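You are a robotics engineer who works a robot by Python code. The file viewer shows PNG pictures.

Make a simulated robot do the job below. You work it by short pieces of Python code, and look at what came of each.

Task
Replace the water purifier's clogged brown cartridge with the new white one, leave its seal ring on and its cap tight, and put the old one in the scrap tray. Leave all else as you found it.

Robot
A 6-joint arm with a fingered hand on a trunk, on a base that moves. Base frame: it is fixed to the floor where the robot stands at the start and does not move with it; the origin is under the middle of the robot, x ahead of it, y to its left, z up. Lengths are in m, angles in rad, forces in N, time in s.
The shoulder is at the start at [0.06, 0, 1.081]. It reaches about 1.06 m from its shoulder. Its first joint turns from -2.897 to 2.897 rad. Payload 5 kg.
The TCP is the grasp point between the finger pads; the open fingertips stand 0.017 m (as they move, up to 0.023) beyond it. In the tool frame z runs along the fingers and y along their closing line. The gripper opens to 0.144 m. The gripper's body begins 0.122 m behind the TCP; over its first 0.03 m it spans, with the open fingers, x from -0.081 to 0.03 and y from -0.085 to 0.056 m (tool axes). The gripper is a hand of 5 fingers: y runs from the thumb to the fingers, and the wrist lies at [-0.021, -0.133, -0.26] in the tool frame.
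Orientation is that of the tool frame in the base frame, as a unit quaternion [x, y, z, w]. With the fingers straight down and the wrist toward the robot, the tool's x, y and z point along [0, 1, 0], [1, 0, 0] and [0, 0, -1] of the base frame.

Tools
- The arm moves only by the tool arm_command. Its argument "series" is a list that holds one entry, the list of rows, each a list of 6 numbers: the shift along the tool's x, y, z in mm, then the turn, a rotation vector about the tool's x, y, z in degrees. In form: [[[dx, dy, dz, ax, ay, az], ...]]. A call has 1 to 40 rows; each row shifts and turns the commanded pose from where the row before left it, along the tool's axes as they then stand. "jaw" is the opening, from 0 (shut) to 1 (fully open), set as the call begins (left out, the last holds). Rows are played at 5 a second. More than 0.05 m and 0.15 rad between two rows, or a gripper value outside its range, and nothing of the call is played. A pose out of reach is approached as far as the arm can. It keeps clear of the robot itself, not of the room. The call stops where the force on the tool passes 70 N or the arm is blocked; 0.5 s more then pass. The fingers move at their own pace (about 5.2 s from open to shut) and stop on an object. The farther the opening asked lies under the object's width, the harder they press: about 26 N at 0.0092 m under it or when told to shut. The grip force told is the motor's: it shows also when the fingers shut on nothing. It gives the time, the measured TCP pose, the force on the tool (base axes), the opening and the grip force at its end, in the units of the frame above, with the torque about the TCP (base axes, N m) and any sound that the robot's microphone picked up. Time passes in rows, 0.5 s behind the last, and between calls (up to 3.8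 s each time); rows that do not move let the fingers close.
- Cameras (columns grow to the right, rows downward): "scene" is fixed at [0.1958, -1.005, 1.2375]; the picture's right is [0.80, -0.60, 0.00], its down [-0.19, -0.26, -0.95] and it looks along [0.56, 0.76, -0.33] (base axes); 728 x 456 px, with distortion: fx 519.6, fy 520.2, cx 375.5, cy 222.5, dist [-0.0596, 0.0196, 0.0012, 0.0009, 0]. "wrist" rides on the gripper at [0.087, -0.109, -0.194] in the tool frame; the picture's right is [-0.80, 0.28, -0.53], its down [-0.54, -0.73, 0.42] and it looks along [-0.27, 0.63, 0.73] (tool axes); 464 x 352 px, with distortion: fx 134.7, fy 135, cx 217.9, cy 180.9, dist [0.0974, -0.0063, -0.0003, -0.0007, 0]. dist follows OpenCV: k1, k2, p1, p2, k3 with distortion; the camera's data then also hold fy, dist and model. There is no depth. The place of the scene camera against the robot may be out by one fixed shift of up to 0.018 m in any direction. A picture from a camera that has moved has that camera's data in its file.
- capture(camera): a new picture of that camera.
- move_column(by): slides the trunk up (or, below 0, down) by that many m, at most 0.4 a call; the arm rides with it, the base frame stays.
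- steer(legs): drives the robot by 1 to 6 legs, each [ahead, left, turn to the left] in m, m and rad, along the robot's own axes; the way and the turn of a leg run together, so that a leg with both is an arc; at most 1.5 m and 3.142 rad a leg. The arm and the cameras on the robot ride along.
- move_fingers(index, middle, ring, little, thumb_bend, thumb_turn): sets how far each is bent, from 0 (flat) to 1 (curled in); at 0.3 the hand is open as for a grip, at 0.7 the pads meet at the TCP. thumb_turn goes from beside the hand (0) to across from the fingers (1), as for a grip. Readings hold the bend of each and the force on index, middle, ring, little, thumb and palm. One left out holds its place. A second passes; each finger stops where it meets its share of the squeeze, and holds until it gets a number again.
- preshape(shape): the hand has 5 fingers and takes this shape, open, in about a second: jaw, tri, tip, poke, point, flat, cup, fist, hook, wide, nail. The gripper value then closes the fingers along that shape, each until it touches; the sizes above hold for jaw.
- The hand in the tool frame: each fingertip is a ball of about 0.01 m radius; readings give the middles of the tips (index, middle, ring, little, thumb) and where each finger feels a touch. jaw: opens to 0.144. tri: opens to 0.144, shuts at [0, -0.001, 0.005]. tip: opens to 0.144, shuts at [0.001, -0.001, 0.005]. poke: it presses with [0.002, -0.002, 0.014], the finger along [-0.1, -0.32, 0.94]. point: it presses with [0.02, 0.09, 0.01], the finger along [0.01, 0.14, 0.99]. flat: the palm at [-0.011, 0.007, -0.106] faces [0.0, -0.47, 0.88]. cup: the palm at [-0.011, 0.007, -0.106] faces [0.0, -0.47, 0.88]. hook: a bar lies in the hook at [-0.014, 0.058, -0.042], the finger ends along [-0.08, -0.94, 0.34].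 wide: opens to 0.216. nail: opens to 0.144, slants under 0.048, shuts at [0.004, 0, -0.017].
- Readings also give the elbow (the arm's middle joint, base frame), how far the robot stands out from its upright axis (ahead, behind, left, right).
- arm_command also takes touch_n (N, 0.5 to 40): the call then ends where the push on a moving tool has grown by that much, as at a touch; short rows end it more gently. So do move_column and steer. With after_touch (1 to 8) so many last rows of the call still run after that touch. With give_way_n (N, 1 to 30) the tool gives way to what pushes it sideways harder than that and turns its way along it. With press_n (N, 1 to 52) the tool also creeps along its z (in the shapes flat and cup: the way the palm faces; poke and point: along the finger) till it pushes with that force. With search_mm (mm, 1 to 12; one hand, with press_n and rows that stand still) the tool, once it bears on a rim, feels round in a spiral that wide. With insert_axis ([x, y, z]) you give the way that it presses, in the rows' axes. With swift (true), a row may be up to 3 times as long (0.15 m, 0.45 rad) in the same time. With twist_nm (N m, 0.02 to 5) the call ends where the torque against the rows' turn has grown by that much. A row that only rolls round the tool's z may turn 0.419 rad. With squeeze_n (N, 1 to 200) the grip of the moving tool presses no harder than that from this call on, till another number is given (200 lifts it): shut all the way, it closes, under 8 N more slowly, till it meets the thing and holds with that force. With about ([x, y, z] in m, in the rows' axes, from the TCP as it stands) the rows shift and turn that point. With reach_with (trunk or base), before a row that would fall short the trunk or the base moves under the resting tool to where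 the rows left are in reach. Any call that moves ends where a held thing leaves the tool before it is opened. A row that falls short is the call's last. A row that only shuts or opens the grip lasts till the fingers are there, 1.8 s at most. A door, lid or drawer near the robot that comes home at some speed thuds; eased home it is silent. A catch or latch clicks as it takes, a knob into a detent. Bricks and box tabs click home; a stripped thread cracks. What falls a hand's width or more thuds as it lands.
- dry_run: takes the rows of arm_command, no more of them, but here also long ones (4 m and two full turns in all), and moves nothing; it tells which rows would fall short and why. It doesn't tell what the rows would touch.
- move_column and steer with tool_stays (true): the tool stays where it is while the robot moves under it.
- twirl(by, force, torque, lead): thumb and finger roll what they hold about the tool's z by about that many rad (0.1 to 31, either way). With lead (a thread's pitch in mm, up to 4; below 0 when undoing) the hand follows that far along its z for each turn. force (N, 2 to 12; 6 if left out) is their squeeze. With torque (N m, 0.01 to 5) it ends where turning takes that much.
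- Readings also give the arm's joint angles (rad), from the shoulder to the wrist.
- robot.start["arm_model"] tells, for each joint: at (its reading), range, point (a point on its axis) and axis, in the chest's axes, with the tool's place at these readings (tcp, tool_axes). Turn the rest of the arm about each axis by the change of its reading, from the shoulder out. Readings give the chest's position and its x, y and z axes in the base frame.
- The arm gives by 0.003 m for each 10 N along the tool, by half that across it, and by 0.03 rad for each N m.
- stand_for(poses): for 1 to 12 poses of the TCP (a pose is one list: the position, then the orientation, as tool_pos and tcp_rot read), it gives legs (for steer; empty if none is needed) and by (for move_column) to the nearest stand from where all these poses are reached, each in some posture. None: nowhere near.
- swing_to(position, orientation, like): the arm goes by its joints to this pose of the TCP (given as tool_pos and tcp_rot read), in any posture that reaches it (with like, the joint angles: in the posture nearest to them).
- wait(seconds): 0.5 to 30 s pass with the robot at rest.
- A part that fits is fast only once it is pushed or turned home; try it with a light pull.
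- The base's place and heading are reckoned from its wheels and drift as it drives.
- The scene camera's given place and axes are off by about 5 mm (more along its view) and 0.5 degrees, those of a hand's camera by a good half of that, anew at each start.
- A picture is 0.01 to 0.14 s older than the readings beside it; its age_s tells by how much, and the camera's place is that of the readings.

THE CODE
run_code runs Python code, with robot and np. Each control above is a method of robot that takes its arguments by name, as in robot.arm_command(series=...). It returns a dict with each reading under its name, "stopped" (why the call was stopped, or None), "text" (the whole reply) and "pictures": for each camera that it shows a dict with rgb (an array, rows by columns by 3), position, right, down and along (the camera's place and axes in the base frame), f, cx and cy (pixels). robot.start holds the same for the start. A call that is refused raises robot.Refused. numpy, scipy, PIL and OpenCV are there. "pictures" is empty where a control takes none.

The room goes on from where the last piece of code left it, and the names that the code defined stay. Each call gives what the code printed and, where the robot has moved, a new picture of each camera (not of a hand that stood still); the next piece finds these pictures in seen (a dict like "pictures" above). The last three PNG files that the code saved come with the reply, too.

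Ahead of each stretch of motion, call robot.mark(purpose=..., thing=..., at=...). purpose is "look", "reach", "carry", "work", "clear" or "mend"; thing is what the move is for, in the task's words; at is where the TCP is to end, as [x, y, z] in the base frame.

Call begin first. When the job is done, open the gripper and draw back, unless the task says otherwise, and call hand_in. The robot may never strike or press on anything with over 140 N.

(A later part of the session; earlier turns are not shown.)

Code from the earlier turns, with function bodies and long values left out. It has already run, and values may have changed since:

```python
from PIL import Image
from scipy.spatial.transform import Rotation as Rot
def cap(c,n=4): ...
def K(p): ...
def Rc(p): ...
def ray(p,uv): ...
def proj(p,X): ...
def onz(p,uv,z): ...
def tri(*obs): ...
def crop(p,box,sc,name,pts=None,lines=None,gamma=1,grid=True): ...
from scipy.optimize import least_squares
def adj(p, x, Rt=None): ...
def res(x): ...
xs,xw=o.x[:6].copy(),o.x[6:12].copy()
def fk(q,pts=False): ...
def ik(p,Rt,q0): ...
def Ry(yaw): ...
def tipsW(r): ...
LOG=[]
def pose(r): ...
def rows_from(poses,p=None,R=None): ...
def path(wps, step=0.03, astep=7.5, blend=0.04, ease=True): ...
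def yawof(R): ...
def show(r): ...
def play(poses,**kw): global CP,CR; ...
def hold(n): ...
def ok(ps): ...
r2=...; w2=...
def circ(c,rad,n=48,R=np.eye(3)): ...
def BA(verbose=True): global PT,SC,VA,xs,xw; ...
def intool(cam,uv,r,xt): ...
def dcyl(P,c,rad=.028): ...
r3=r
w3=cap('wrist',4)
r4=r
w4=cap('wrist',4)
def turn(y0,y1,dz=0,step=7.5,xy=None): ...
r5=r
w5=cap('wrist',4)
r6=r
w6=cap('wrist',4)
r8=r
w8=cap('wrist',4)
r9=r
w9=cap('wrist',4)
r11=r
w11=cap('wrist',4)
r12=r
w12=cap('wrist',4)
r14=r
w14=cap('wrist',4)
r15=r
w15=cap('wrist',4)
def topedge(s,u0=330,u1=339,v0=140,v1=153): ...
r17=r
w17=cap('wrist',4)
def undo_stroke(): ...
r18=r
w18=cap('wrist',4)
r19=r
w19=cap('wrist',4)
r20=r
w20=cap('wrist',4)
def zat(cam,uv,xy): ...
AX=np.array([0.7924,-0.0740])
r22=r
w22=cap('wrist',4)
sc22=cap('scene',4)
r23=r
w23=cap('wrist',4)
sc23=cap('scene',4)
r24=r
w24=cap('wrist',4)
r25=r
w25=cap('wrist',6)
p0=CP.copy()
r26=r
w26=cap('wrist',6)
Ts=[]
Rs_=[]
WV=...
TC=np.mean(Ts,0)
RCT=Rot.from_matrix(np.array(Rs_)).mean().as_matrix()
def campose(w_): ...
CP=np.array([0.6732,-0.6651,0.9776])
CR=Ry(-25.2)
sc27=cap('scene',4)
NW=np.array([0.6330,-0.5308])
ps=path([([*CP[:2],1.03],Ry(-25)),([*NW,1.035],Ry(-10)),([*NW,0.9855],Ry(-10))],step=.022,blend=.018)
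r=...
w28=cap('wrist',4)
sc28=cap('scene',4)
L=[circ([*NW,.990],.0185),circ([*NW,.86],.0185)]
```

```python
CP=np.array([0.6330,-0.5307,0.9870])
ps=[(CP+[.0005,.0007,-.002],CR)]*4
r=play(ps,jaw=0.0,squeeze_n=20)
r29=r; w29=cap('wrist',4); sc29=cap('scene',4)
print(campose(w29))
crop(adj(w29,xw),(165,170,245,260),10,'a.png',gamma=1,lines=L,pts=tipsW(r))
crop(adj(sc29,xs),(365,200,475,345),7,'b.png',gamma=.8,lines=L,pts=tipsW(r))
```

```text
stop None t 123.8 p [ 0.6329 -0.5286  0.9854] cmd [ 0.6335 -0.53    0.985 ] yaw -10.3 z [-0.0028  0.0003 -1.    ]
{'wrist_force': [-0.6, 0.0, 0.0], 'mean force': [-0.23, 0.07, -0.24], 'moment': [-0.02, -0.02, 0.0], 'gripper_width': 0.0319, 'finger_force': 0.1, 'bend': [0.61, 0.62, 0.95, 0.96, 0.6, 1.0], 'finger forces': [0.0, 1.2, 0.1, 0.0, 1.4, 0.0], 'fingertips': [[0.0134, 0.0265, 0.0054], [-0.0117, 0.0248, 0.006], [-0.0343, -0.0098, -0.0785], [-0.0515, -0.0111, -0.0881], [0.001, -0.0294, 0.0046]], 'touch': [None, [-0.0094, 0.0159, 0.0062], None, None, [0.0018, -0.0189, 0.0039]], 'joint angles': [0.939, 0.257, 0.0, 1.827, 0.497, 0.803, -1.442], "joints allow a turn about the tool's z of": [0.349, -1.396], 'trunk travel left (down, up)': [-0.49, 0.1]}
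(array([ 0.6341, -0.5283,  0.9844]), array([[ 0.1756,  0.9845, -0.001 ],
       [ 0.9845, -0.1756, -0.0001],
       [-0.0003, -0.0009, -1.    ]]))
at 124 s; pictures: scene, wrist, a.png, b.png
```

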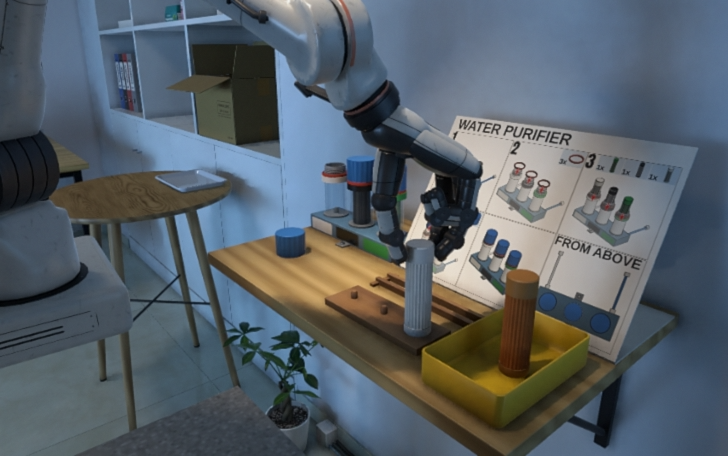

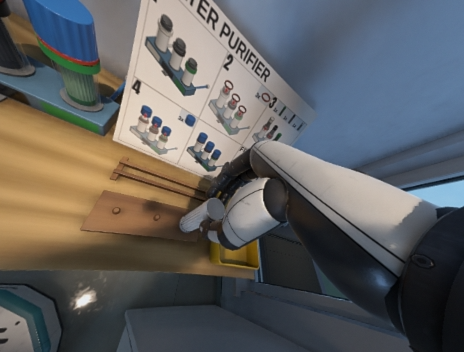

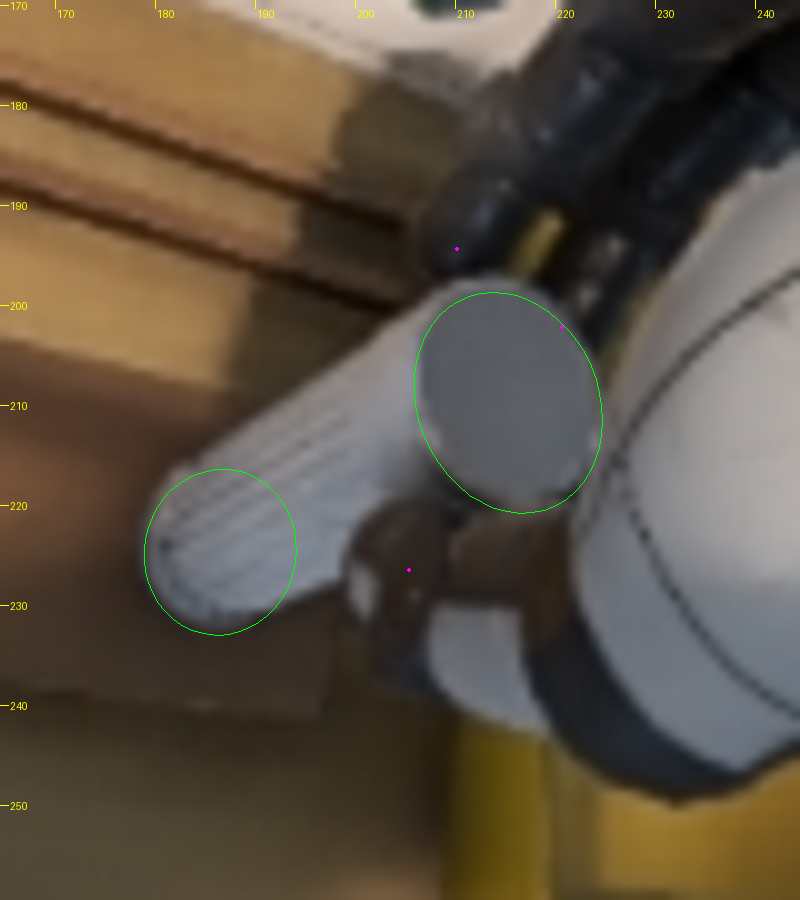

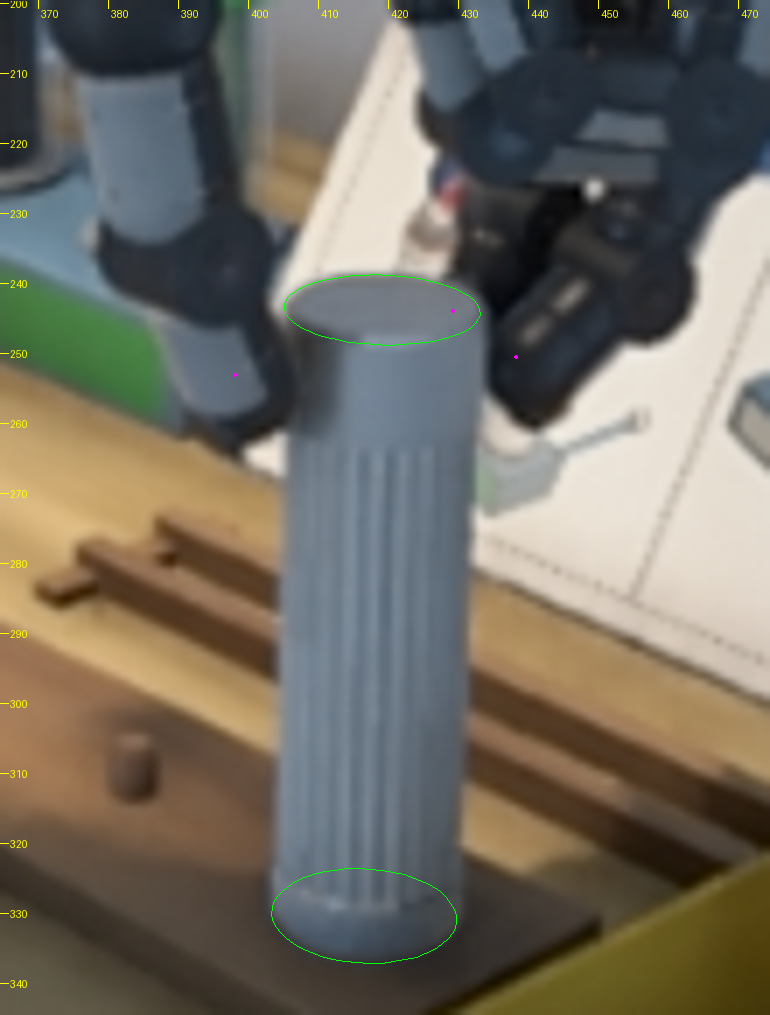

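```python
r=play(hold(5))
r30=r; w30=cap('wrist',4); sc30=cap('scene',4)
assert r['finger_force']>12 and r['gripper_width']>.025
CP=np.array([0.6334,-0.5293,0.985])
AXC=np.array([0.7924,-0.0740])
robot.mark(purpose='carry',thing="the new white cartridge",at=[*AXC,1.0135])
ps1=[(CP+[0,0,d],CR) for d in (.002,.007,.016,.03)]
_cp=CP.copy(); CP=ps1[-1][0]
ps2=path([([*CP[:2],1.05],Ry(-10)),([0.68,-0.28,1.13],Ry(2)),([0.725,-0.11,1.155],Ry(10)),([*AXC,1.155],Ry(10)),([*AXC,1.131],Ry(10))],step=.034,blend=.04)
CP=_cp; ps=ps1+ps2
print(np.array([p for p,_ in ps]))
if ok(ps): r=play(ps)
r31=r; w31=cap('wrist',8); sc31=cap('scene',8)
print(campose(w31))
L=[circ([*AX,.998],.0225),circ(CP-[0,0,.125],.0185),circ(CP+[0,0,.005],.0185)]
crop(adj(w31,xw),(160,185,230,255),14,'a.png',gamma=.8,lines=L)
crop(adj(sc31,xs),(295,85,375,195),9,'b.png',gamma=.8,lines=L)
crop(adj(w31,xw),(160,185,230,255),14,'c.png',gamma=.8)
```

```text
stop None t 125.3 p [ 0.633  -0.5287  0.9853] cmd [ 0.6335 -0.53    0.985 ] yaw -10.3 z [-0.0028  0.0003 -1.    ]
{'wrist_force': [-0.2, -0.4, 0.1], 'mean force': [-0.1, 0.11, 0.16], 'moment': [-0.04, -0.03, 0.01], 'gripper_width': 0.0263, 'finger_force': 18.7, 'bend': [0.63, 0.63, 1.0, 1.0, 0.62, 1.0], 'finger forces': [7.4, 8.8, 0.0, 0.1, 17.2, 0.1], 'fingertips': [[0.0132, 0.0234, 0.0066], [-0.0125, 0.0231, 0.0063], [-0.0359, -0.0081, -0.0917], [-0.0521, -0.0082, -0.0997], [0.001, -0.0272, 0.004]], 'touch': [[0.0088, 0.0155, 0.0061], [-0.0094, 0.0159, 0.0061], None, None, [0.001, -0.018, 0.0037]], 'joint angles': [0.939, 0.257, 0.0, 1.827, 0.497, 0.801, -1.442], "joints allow a turn about the tool's z of": [0.349, -1.396], 'trunk travel left (down, up)': [-0.49, 0.1]}
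[[ 0.6334 -0.5293  0.987 ]
 [ 0.6334 -0.5293  0.992 ]
 [ 0.6334 -0.5293  1.001 ]
 [ 0.6334 -0.5293  1.015 ]
 [ 0.6334 -0.5293  1.0284]
 [ 0.6347 -0.5224  1.0501]
 [ 0.6402 -0.4929  1.0617]
 [ 0.6461 -0.4614  1.0718]
 [ 0.652  -0.43    1.0819]
 [ 0.6578 -0.3985  1.092 ]
 [ 0.6637 -0.367   1.1021]
 [ 0.6696 -0.3356  1.1122]
 [ 0.6756 -0.3041  1.1221]
 [ 0.6825 -0.2724  1.1301]
 [ 0.6905 -0.2404  1.1358]
 [ 0.699  -0.2082  1.1406]
 [ 0.7075 -0.1761  1.1453]
 [ 0.716  -0.144   1.15  ]
 [ 0.7299 -0.1161  1.1535]
 [ 0.7531 -0.0952  1.155 ]
 [ 0.7825 -0.0793  1.155 ]
 [ 0.7924 -0.074   1.1427]
 [ 0.7924 -0.074   1.131 ]]
23 every row is in reach
stop None t 131.1 p [ 0.7923 -0.0748  1.1307] cmd [ 0.7924 -0.074   1.131 ] yaw 9.8 z [-0.0043  0.001  -1.    ]
{'wrist_force': [0.1, -0.6, -0.7], 'moment': [0.01, 0.01, 0.02], 'gripper_width': 0.0264, 'finger_force': 20.1, 'bend': [0.63, 0.63, 1.0, 1.0, 0.62, 1.0], 'finger forces': [9.5, 12.5, 0.0, 0.0, 21.0, 0.1], 'fingertips': [[0.013, 0.0222, 0.0059], [-0.0116, 0.0231, 0.0061], [-0.0362, -0.0063, -0.093], [-0.0516, -0.0075, -0.1], [-0.0006, -0.0271, 0.0041]], 'touch': [[0.0097, 0.0162, 0.0059], [-0.0086, 0.0157, 0.0065], None, None, [0.0009, -0.0189, 0.0039]], 'joint angles': [0.002, 0.045, 0.0, 1.719, -0.073, 0.873, -0.482], "joints allow a turn about the tool's z of": [2.269, -1.745], 'trunk travel left (down, up)': [-0.49, 0.1]}
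(array([ 0.7933, -0.0738,  1.1303]), array([[-0.1728,  0.9849, -0.0054],
       [ 0.985 ,  0.1728,  0.0018],
       [ 0.0027, -0.005 , -1.    ]]))
at 131 s; pictures: scene, wrist, a.png, b.png, c.png
```

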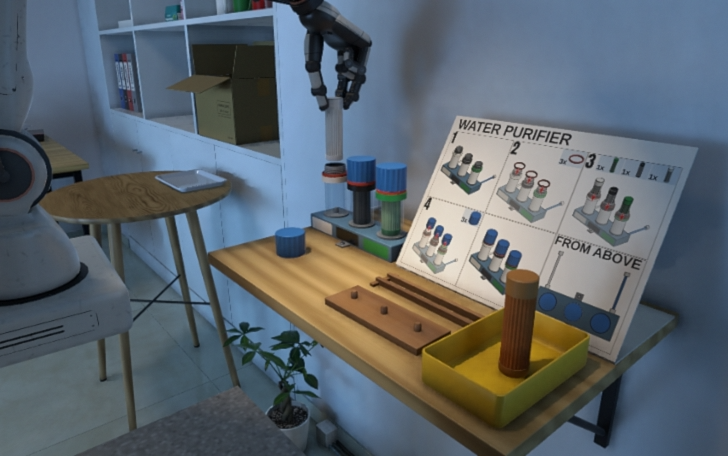

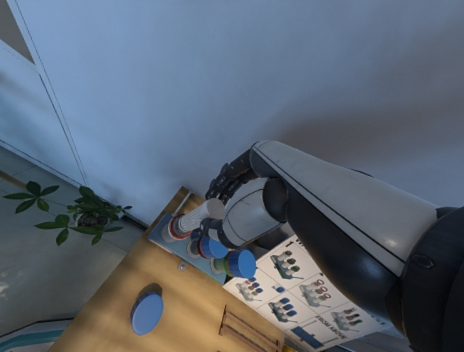

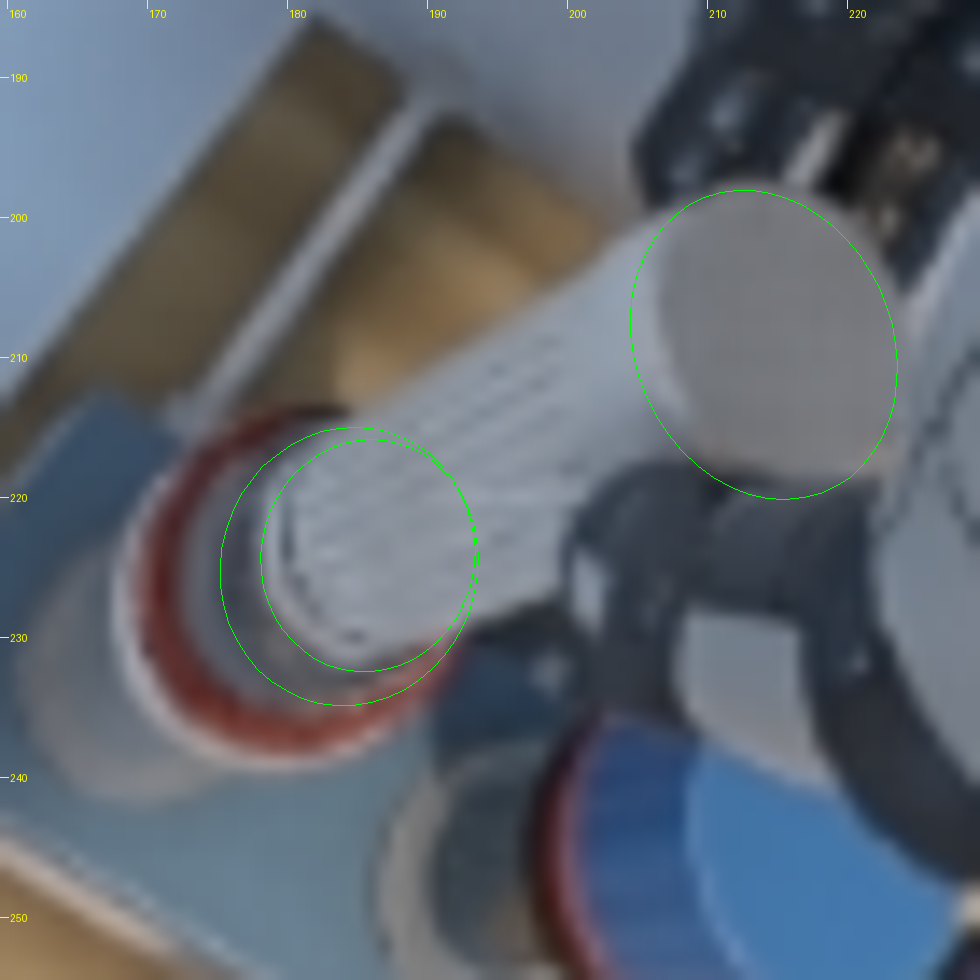

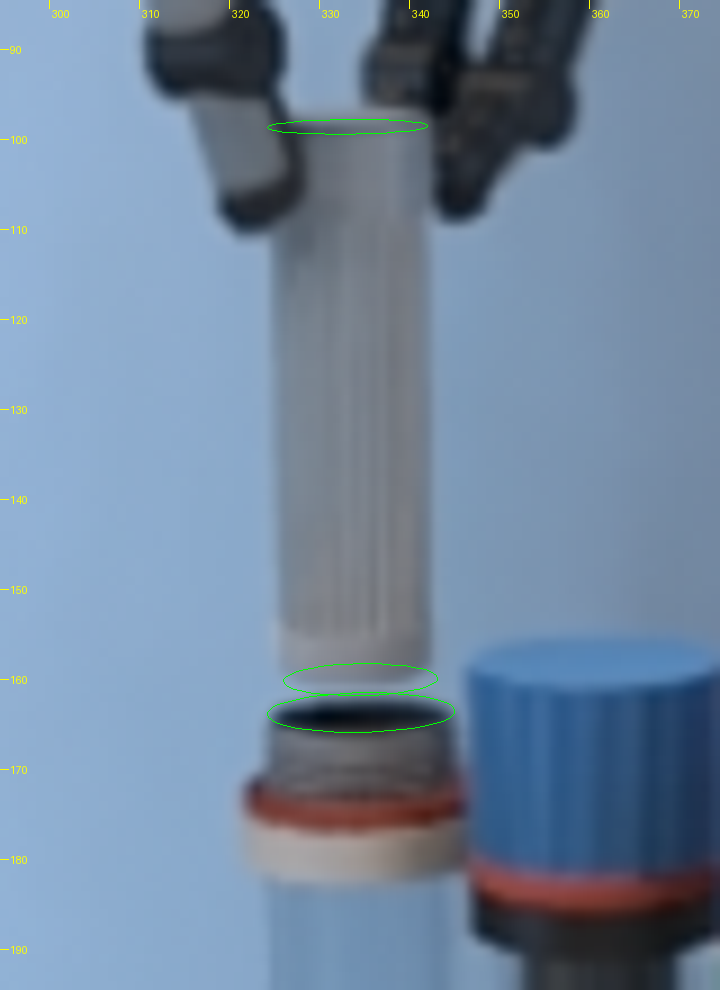

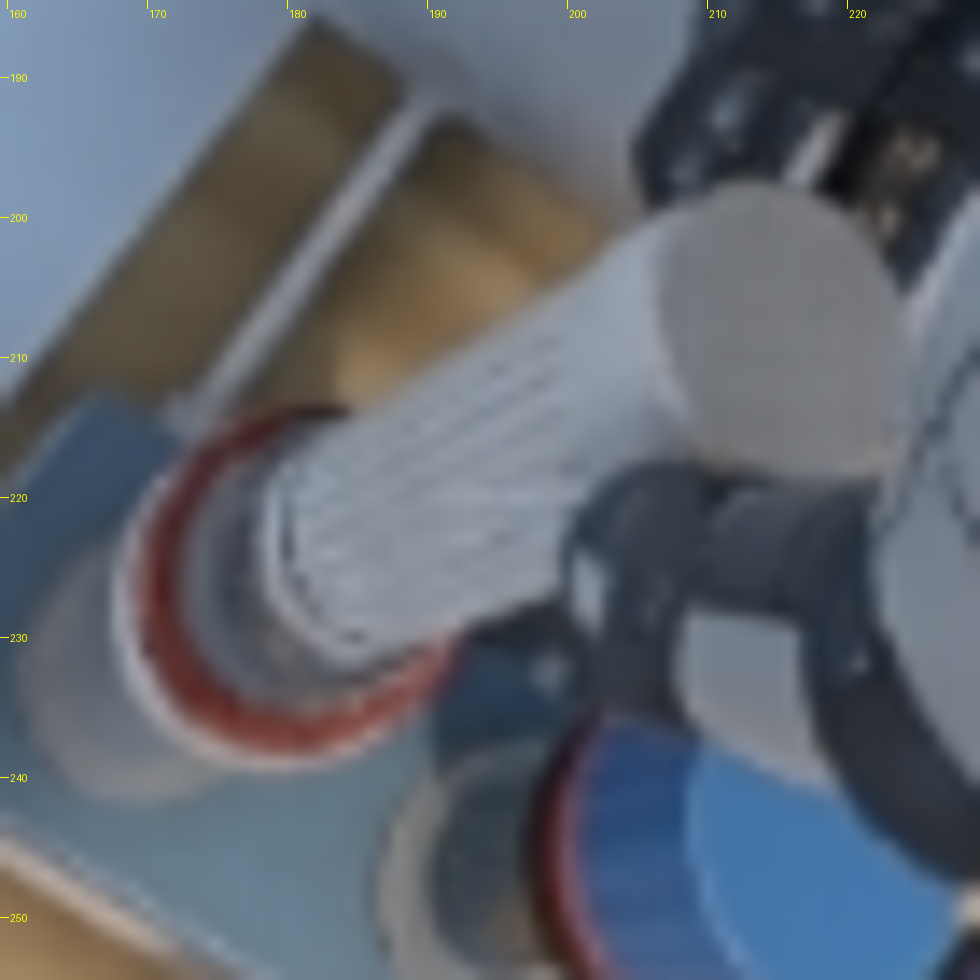

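```python
c=adj(w31,xw)
def fitc(cam,z,rad,l,t,b):
    def f(x):
        u=proj(cam,circ([x[0],x[1],z],rad,96)); return np.array([u[:,0].min()-l,u[:,1].min()-t,u[:,1].max()-b])
    o=least_squares(f,AX,x_scale=.01); return (o.x-AX)*1000,o.fun
print('ring',fitc(c,.980,.0285,169.1,213.6,238.3))
print('collar',fitc(c,.972,.030,167.5,213.3,239.6))
print('cart bottom',fitc(c,1.010,.0188,178.2,215.2,231.9))
print('cart top',fitc(c,1.137,.0185,206.2,197.3,219.3))
a=np.asarray(sc31['rgb'],float)
for v in (115,135,150,157,168,179):
    row=a[v-1:v+2,318:350].mean(0); br=row[:,2]-row[:,0]; print(v,np.round(br).astype(int), proj(SC,zat(SC,(334,v),AX)*[0,0,1]+[*AX,0])[0,0])
```

```text
ring (array([-0.3972,  3.0482]), array([-0.0132,  0.16  , -0.1347]))
collar (array([-0.2154,  3.2831]), array([-0.0452,  0.5355, -0.4481]))
cart bottom (array([0.0937, 1.1008]), array([ 0.0087, -0.1406,  0.1245]))
cart top (array([ 2.5338, -1.3105]), array([-0.0042,  0.0478, -0.0406]))
115 [70 70 69 69 68 65 58 45 33 27 25 24 23 21 21 20 20 19 18 17 15 13 15 23 38 53 62 64 64 63 63 62] 333.52676334496186
135 [71 71 71 72 71 69 62 50 38 30 27 26 24 22 21 21 21 19 18 16 14 13 13 20 35 52 62 64 64 63 62 61] 333.9853871694794
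150 [72 72 72 71 71 69 65 54 39 27 20 16 12 11 11 11 11 11 10 10  8  7  8 16 32 50 60 63 63 62 61 60] 334.3346048454996
157 [72 72 71 71 71 69 63 50 35 24 19 16 14 12 11 10 10  9  9  9  8  9 11 17 30 47 58 64 70 76 83 86] 334.49912505877114
168 [73 73 73 73 70 61 46 31 20 16 14 13 12  9  6  4  3  2  2  1  1  2  3  5  7 10 17 29 48 67 81 88] 334.7596618135319
179 [ 73  71  64  48  27  11   3  -1  -2  -4  -4  -6  -7  -9 -11 -13 -15 -17 -19 -19 -19 -18 -16 -14 -12 -10  -6  -1   7  21  38  54] 335.02265727606664
at 131 s; pictures: none, as the robot has not moved
```

```python
xy=CP[:2]+[.0010,.0012]
zs=[1.127,1.123,1.119,1.115]+list(np.linspace(1.110,1.03,17))+[1.026,1.022,1.018,1.015,1.012,1.010,1.008]
r=play([(np.array([*xy,z]),CR) for z in zs],touch_n=4)
print(r['text'])
r32=r; w32=cap('wrist',4); sc32=cap('scene',8)
L=[circ([*AX,1.0185],.0183),circ([*AX,.998],.023)]
crop(adj(w32,xw),(170,180,240,250),14,'a.png',gamma=.8)
crop(adj(sc32,xs),(295,115,375,225),9,'b.png',gamma=.8,lines=L)
```

```text
stop stopped in row 28: the force on the tool changed by as much as was asked; the commanded pose now lies on the row's line, as far along as the tool got t 137.2 p [ 0.7939 -0.0737  1.0136] cmd [ 0.7939 -0.0737  1.0136] yaw 10.0 z [-0.0028 -0.0002 -1.    ]
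{'wrist_force': [0.4, -0.4, 0.4], 'moment': [-0.03, 0.0, -0.01], 'gripper_width': 0.0264, 'finger_force': 20.3, 'bend': [0.63, 0.63, 1.0, 1.0, 0.61, 1.0], 'finger forces': [8.5, 14.4, 0.0, 0.0, 20.5, 0.0], 'fingertips': [[0.013, 0.0222, 0.0059], [-0.0124, 0.0227, 0.0043], [-0.0362, -0.0063, -0.093], [-0.0516, -0.0075, -0.1], [0.0017, -0.028, 0.0037]], 'touch': [[0.0109, 0.0154, 0.0058], [-0.009, 0.0169, 0.0063], None, None, [0.0015, -0.0188, 0.0043]], 'joint angles': [-0.003, 0.124, 0.0, 1.92, 0.087, 0.545, -0.476], "joints allow a turn about the tool's z of": [0.0, -1.92], 'trunk travel left (down, up)': [-0.49, 0.1], 'stopped in row 28': "the force on the tool changed by as much as was asked; the commanded pose now lies on the row's line, as far along as the tool got"}
t: 137.2
tool_pos: [0.7939, -0.0737, 1.0136]
tcp_rot: [0.643, 0.766, -0.001, -0.001]
wrist_force: [0.4, -0.4, 0.4]
moment: [-0.03, 0.0, -0.01]
gripper_width: 0.0264
finger_force: 20.3
shape: tri
bend: [0.63, 0.63, 1.0, 1.0, 0.61, 1.0]
finger forces: [8.5, 14.4, 0.0, 0.0, 20.5, 0.0]
fingertips: [[0.013, 0.0222, 0.0059], [-0.0124, 0.0227, 0.0043], [-0.0362, -0.0063, -0.093], [-0.0516, -0.0075, -0.1], [0.0017, -0.028, 0.0037]]
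touch: [[0.0109, 0.0154, 0.0058], [-0.009, 0.0169, 0.0063], -, -, [0.0015, -0.0188, 0.0043]]
joint angles: [-0.003, 0.124, 0.0, 1.92, 0.087, 0.545, -0.476]
elbow: [0.2817, -0.119, 1.4259]
joints allow a turn about the tool's z of: [0.0, -1.92]
trunk travel left (down, up): [-0.49, 0.1]
robot x, y, heading: [0.1386, -0.1208, 0.005]
stands out: [0.735, 0.319, 0.319, 0.319]
chest position: [0.1401, -0.118, 1.0806]
chest axes: [[1.0, 0.0012, -0.0009], [-0.0012, 1.0, -0.0004], [0.0009, 0.0004, 1.0]]
stopped in row 28: the force on the tool changed by as much as was asked; the commanded pose now lies on the row's line, as far along as the tool got
at 137 s; pictures: scene, wrist, a.png, b.png
```

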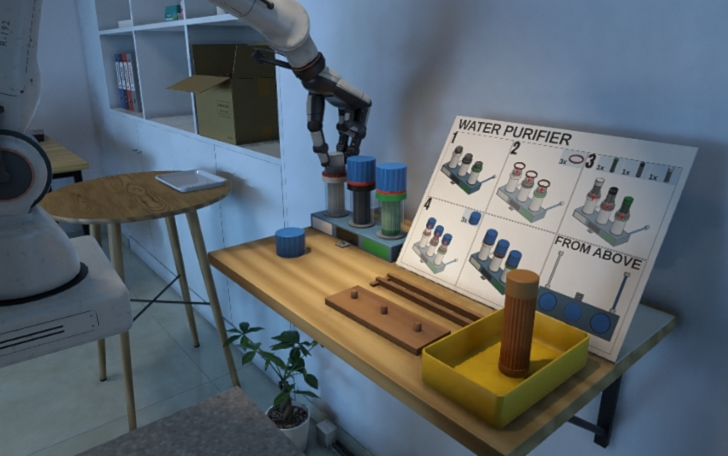

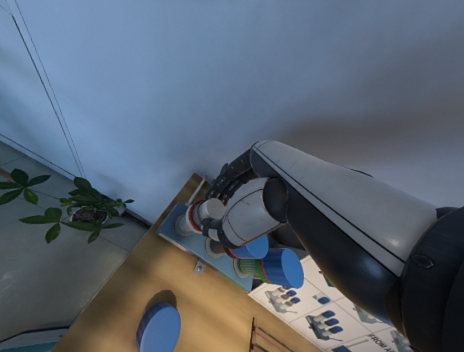

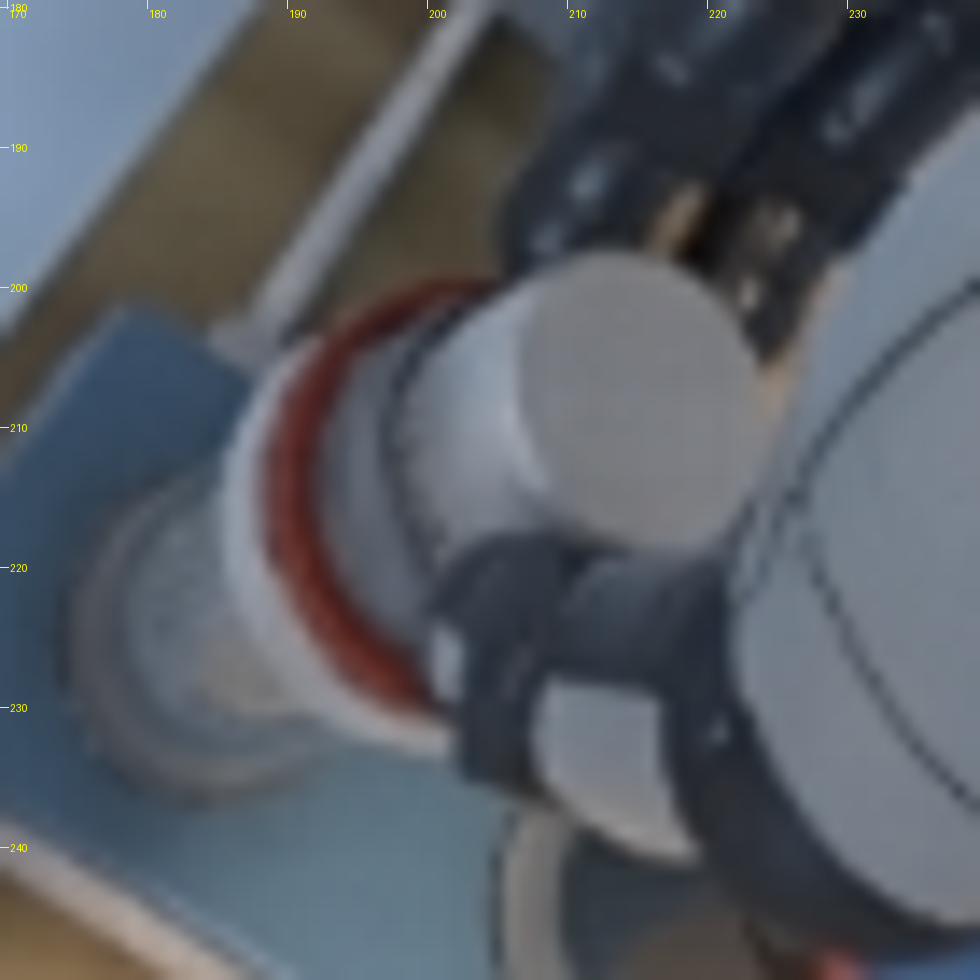

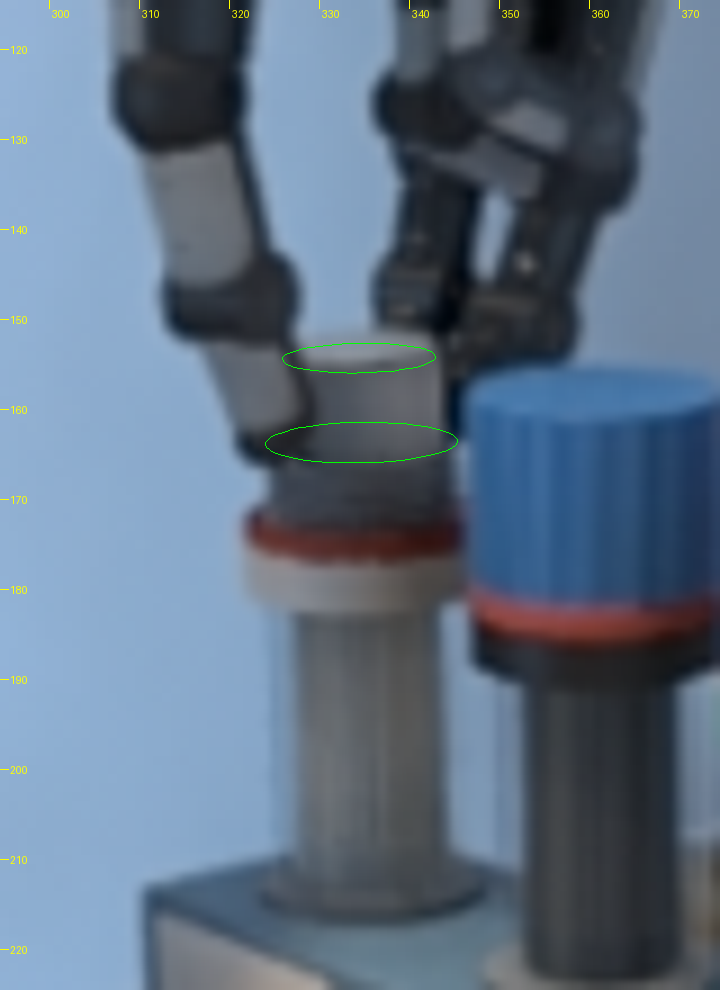

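```python
def side(ps,box,sc,name,gamma=.8):
    ims=[]
    for p in ps:
        crop(p,box,sc,'_t.jpg',gamma=gamma); ims.append(Image.open('_t.jpg').copy())
    o=Image.new('RGB',(sum(i.width for i in ims),ims[0].height)); x=0
    for i in ims: o.paste(i,(x,0)); x+=i.width
    o.save(name)
side([sc22,sc23,sc32],(318,143,354,223),12,'a.png')
for s in (sc22,sc23,sc32):
    a=np.asarray(s['rgb'],float)[147:160,330:334].mean(1); print(np.round(a[:,2]-a[:,0]), np.round(a.mean(1)))
side([w23,w32],(180,190,230,240),12,'b.png')
```

```text
[ 70.  70.  70.  70.  65.  50.  24.  -2. -18. -26. -29. -29. -29.] [149. 149. 148. 148. 149. 141.  86.  59.  57.  47.  37.  35.  36.]
[ 69.  69.  69.  68.  63.  46.  21.  -2. -14. -17. -17. -16. -15.] [149. 149. 148. 148. 148. 133.  79.  55.  50.  31.  26.  27.  27.]
[68. 68. 67. 63. 53. 41. 28. 19. 12. 11. 13. 14. 14.] [150. 150. 150. 149. 142. 131. 128. 124.  89.  62.  60.  60.  59.]
at 137 s; pictures: a.png, b.png
```

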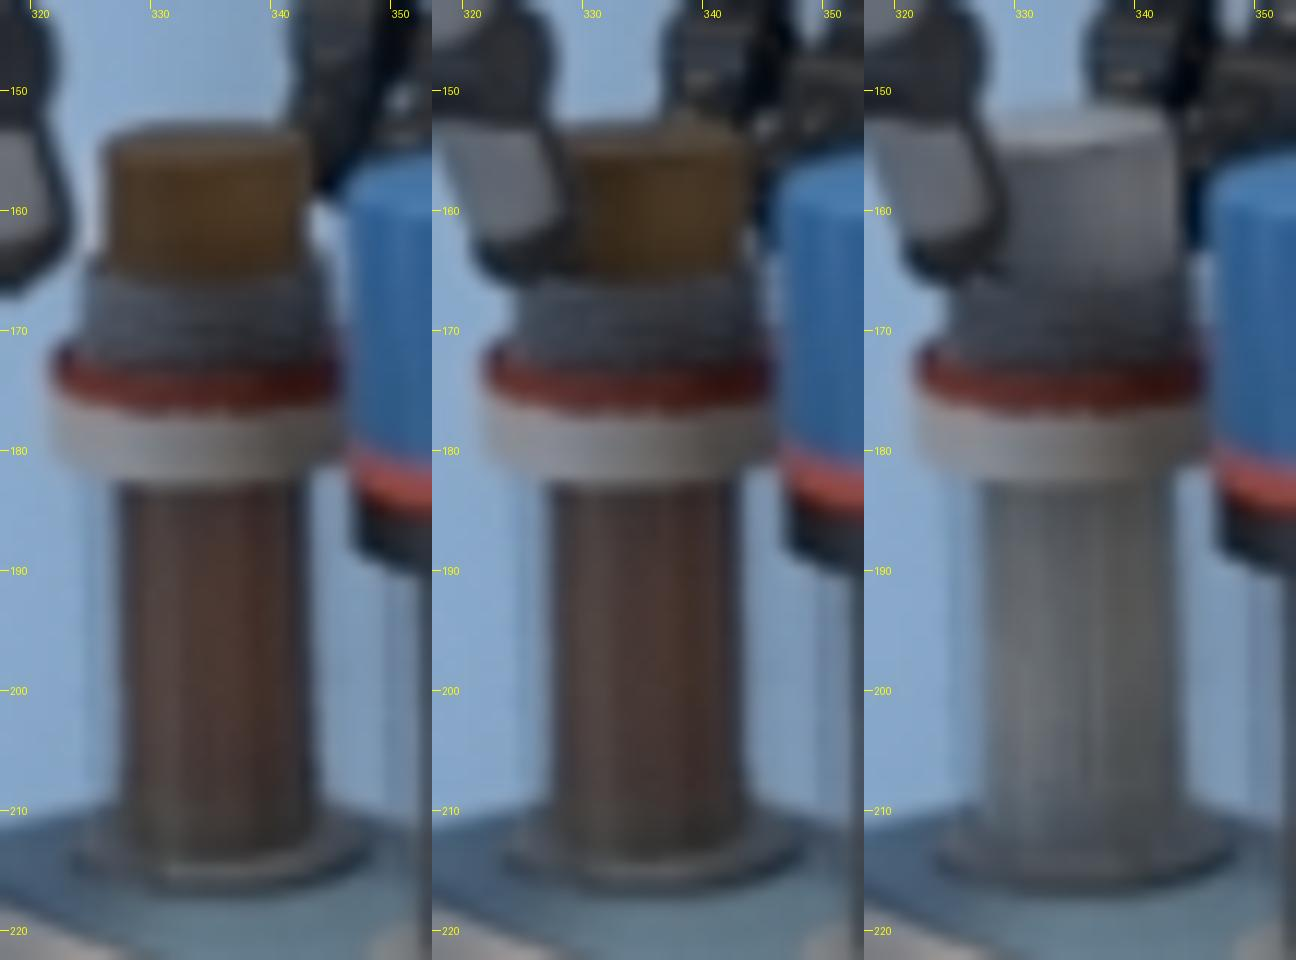

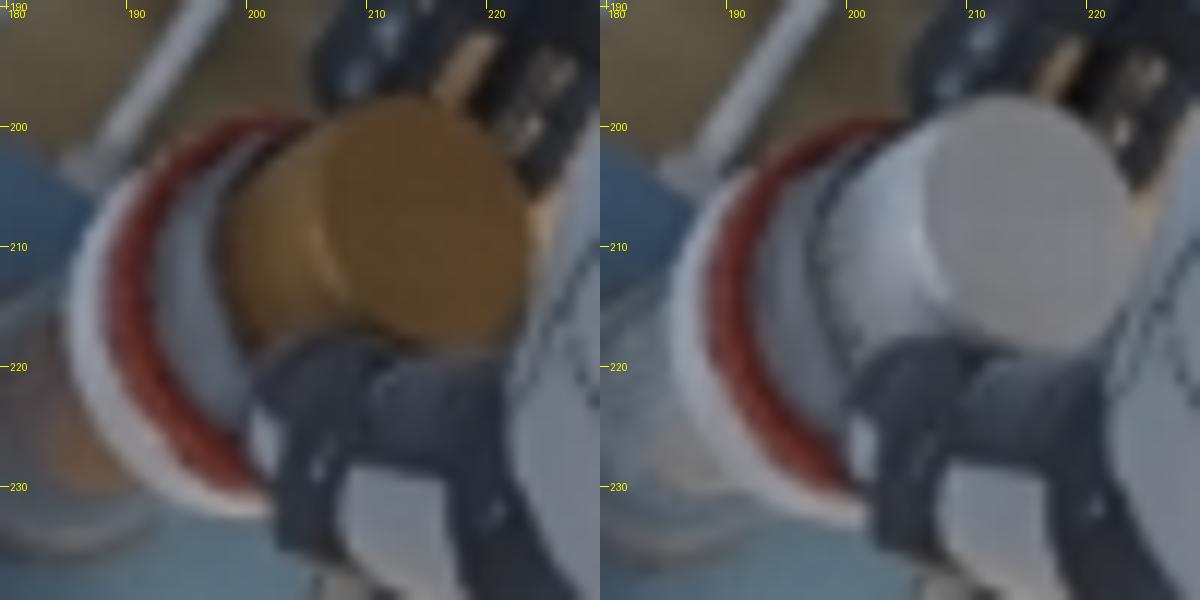

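```python
CP=np.array([0.7934,-0.0730,1.0134]); CR=Ry(10)
robot.mark(purpose='clear',thing="the new white cartridge",at=[*CP[:2],1.05])
r=play(hold(1),jaw=0.36)
print(r['text'].split('\n')[-2:])
r33=r; w33=cap('wrist',4); sc33=cap('scene',8)
side([sc22,sc32,sc33],(318,143,354,223),12,'a.png')
for s in (sc22,sc32,sc33):
    a=np.asarray(s['rgb'],float)[147:160,330:334].mean(1); print(np.round(a[:,2]-a[:,0]), np.round(a.mean(1)))
side([w22,w33],(180,190,230,240),12,'b.png')
```

```text
stop None t 138.8 p [ 0.7942 -0.0739  1.0132] cmd [ 0.7934 -0.073   1.0134] yaw 10.0 z [-0.0041 -0.0018 -1.    ]
{'wrist_force': [-0.8, 0.1, -0.1], 'mean force': [-0.2, -0.14, 0.42], 'moment': [0.02, -0.01, 0.01], 'gripper_width': 0.0518, 'finger_force': 0.1, 'bend': [0.55, 0.55, 0.95, 0.96, 0.55, 1.0], 'finger forces': [0.0, 0.1, 0.0, 0.0, 0.0, 0.1], 'fingertips': [[0.0127, 0.0358, 0.0067], [-0.0121, 0.0357, 0.0049], [-0.0365, -0.0106, -0.0793], [-0.0525, -0.0114, -0.0869], [-0.0006, -0.0366, 0.0041]], 'joint angles': [-0.002, 0.124, 0.0, 1.92, 0.089, 0.546, -0.48], "joints allow a turn about the tool's z of": [0.0, -1.92], 'trunk travel left (down, up)': [-0.49, 0.1]}
['chest position: [0.1401, -0.1179, 1.0806]', 'chest axes: [[1.0, 0.0012, -0.001], [-0.0012, 1.0, -0.0004], [0.001, 0.0004, 1.0]]']
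[ 70.  70.  70.  70.  65.  50.  24.  -2. -18. -26. -29. -29. -29.] [149. 149. 148. 148. 149. 141.  86.  59.  57.  47.  37.  35.  36.]
[68. 68. 67. 63. 53. 41. 28. 19. 12. 11. 13. 14. 14.] [150. 150. 150. 149. 142. 131. 128. 124.  89.  62.  60.  60.  59.]
[70. 70. 70. 70. 68. 61. 51. 40. 27. 15.  7.  5.  4.] [149. 149. 148. 148. 148. 145. 131. 126. 122.  93.  66.  60.  61.]
at 139 s; pictures: scene, wrist, a.png, b.png
```

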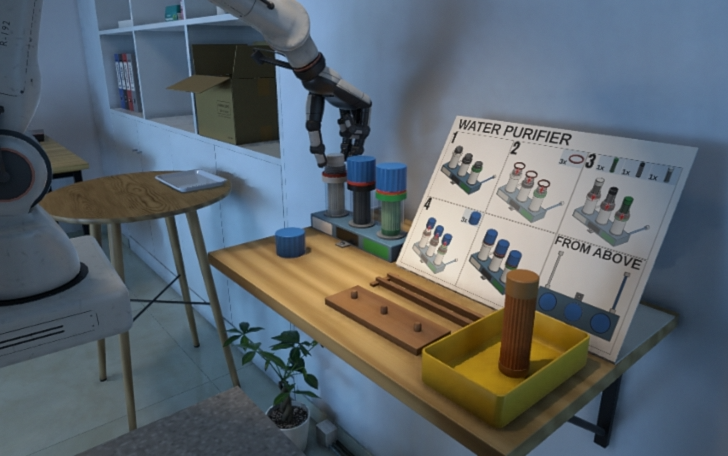

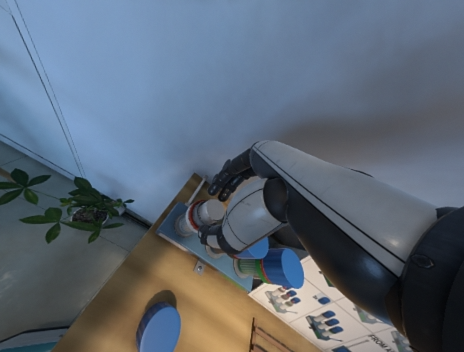

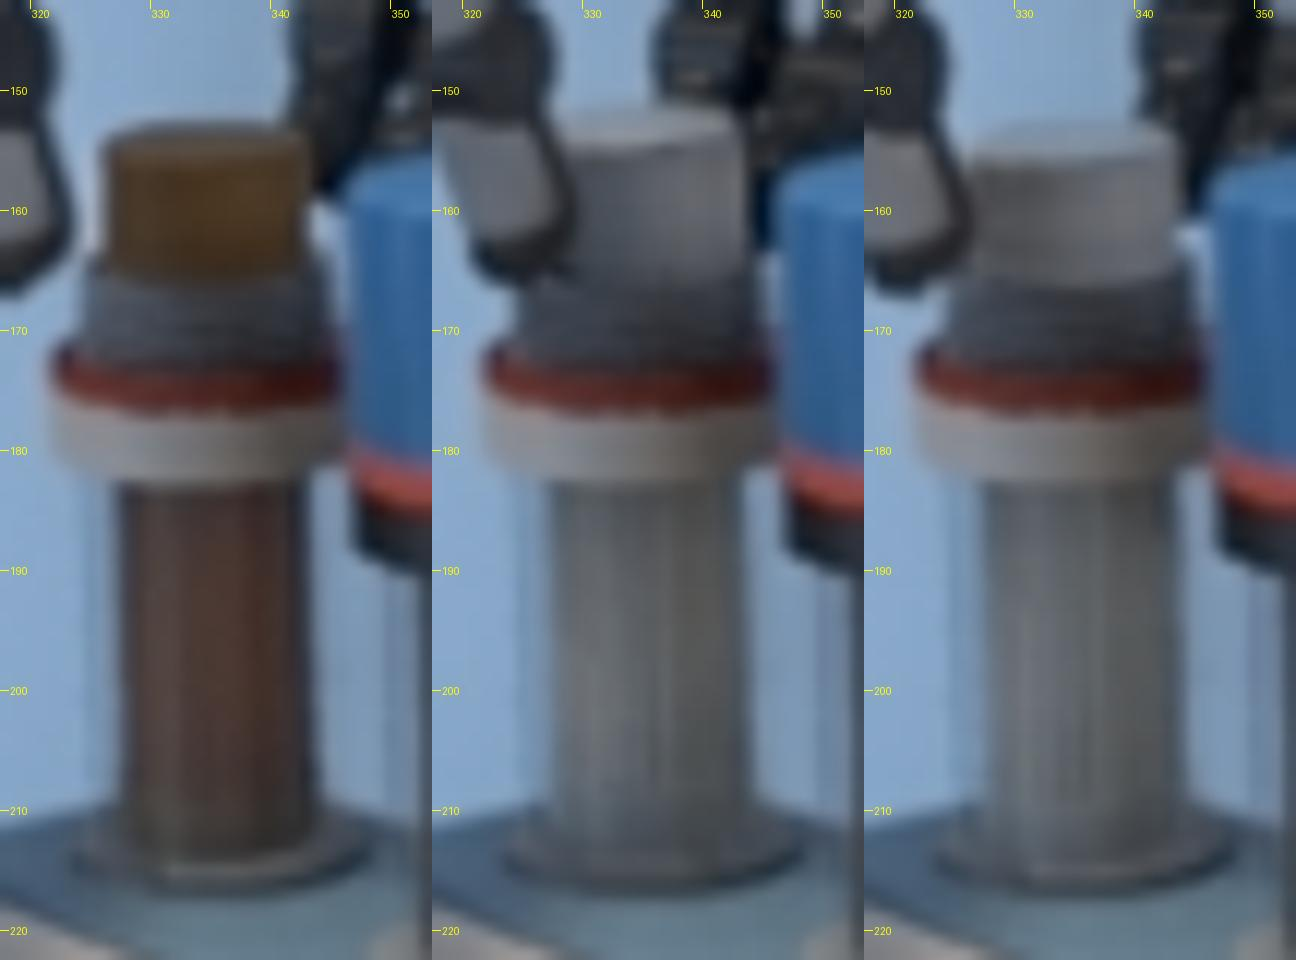

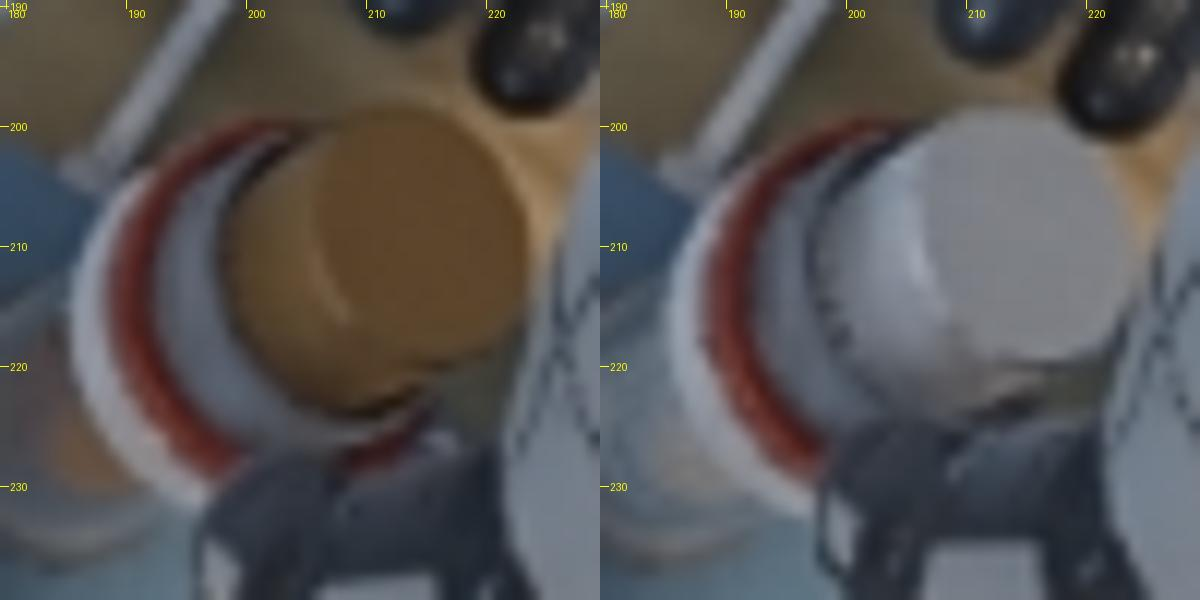

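```python
CP=np.array([0.7937,-0.0734,1.0133])
CG=np.array([0.6449,-0.1396,0.8835])
robot.mark(purpose='reach',thing="the purifier's cap",at=list(CG))
ps=path([([*CP[:2],1.056],Ry(10)),([0.70,-0.115,1.056],Ry(45)),([*CG[:2],0.96],Ry(75)),(CG,Ry(75))],step=.026,blend=.018)
if ok(ps): r=play(ps,jaw=0.46,squeeze_n=200)
r34=r; w34=cap('wrist',4); print(campose(w34))
side([w20,w34],(180,180,240,245),10,'a.png')
```

```text
16 every row is in reach
stop None t 142.4 p [ 0.6445 -0.1387  0.8831] cmd [ 0.6449 -0.1396  0.8835] yaw 74.8 z [-0.0015  0.0042 -1.    ]
{'wrist_force': [-0.2, 0.7, -0.6], 'moment': [-0.02, 0.0, 0.04], 'gripper_width': 0.0635, 'finger_force': 0.0, 'bend': [0.51, 0.52, 0.95, 0.96, 0.55, 1.0], 'finger forces': [0.0, 0.0, 0.0, 0.0, 0.0, 0.0], 'fingertips': [[0.0127, 0.0428, 0.0054], [-0.0115, 0.043, 0.0054], [-0.0365, -0.0106, -0.0793], [-0.051, -0.0119, -0.0877], [0.0001, -0.0439, 0.0046]], 'joint angles': [0.349, 0.295, 0.0, 2.066, 0.464, 1.187, -2.492], "joints allow a turn about the tool's z of": [1.222, -0.698], 'trunk travel left (down, up)': [-0.49, 0.1]}
(array([ 0.6443, -0.1403,  0.8827]), array([[-0.9655,  0.2602, -0.0007],
       [ 0.2602,  0.9655,  0.0016],
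       [ 0.0011,  0.0014, -1.    ]]))
at 142 s; pictures: scene, wrist, a.png
```

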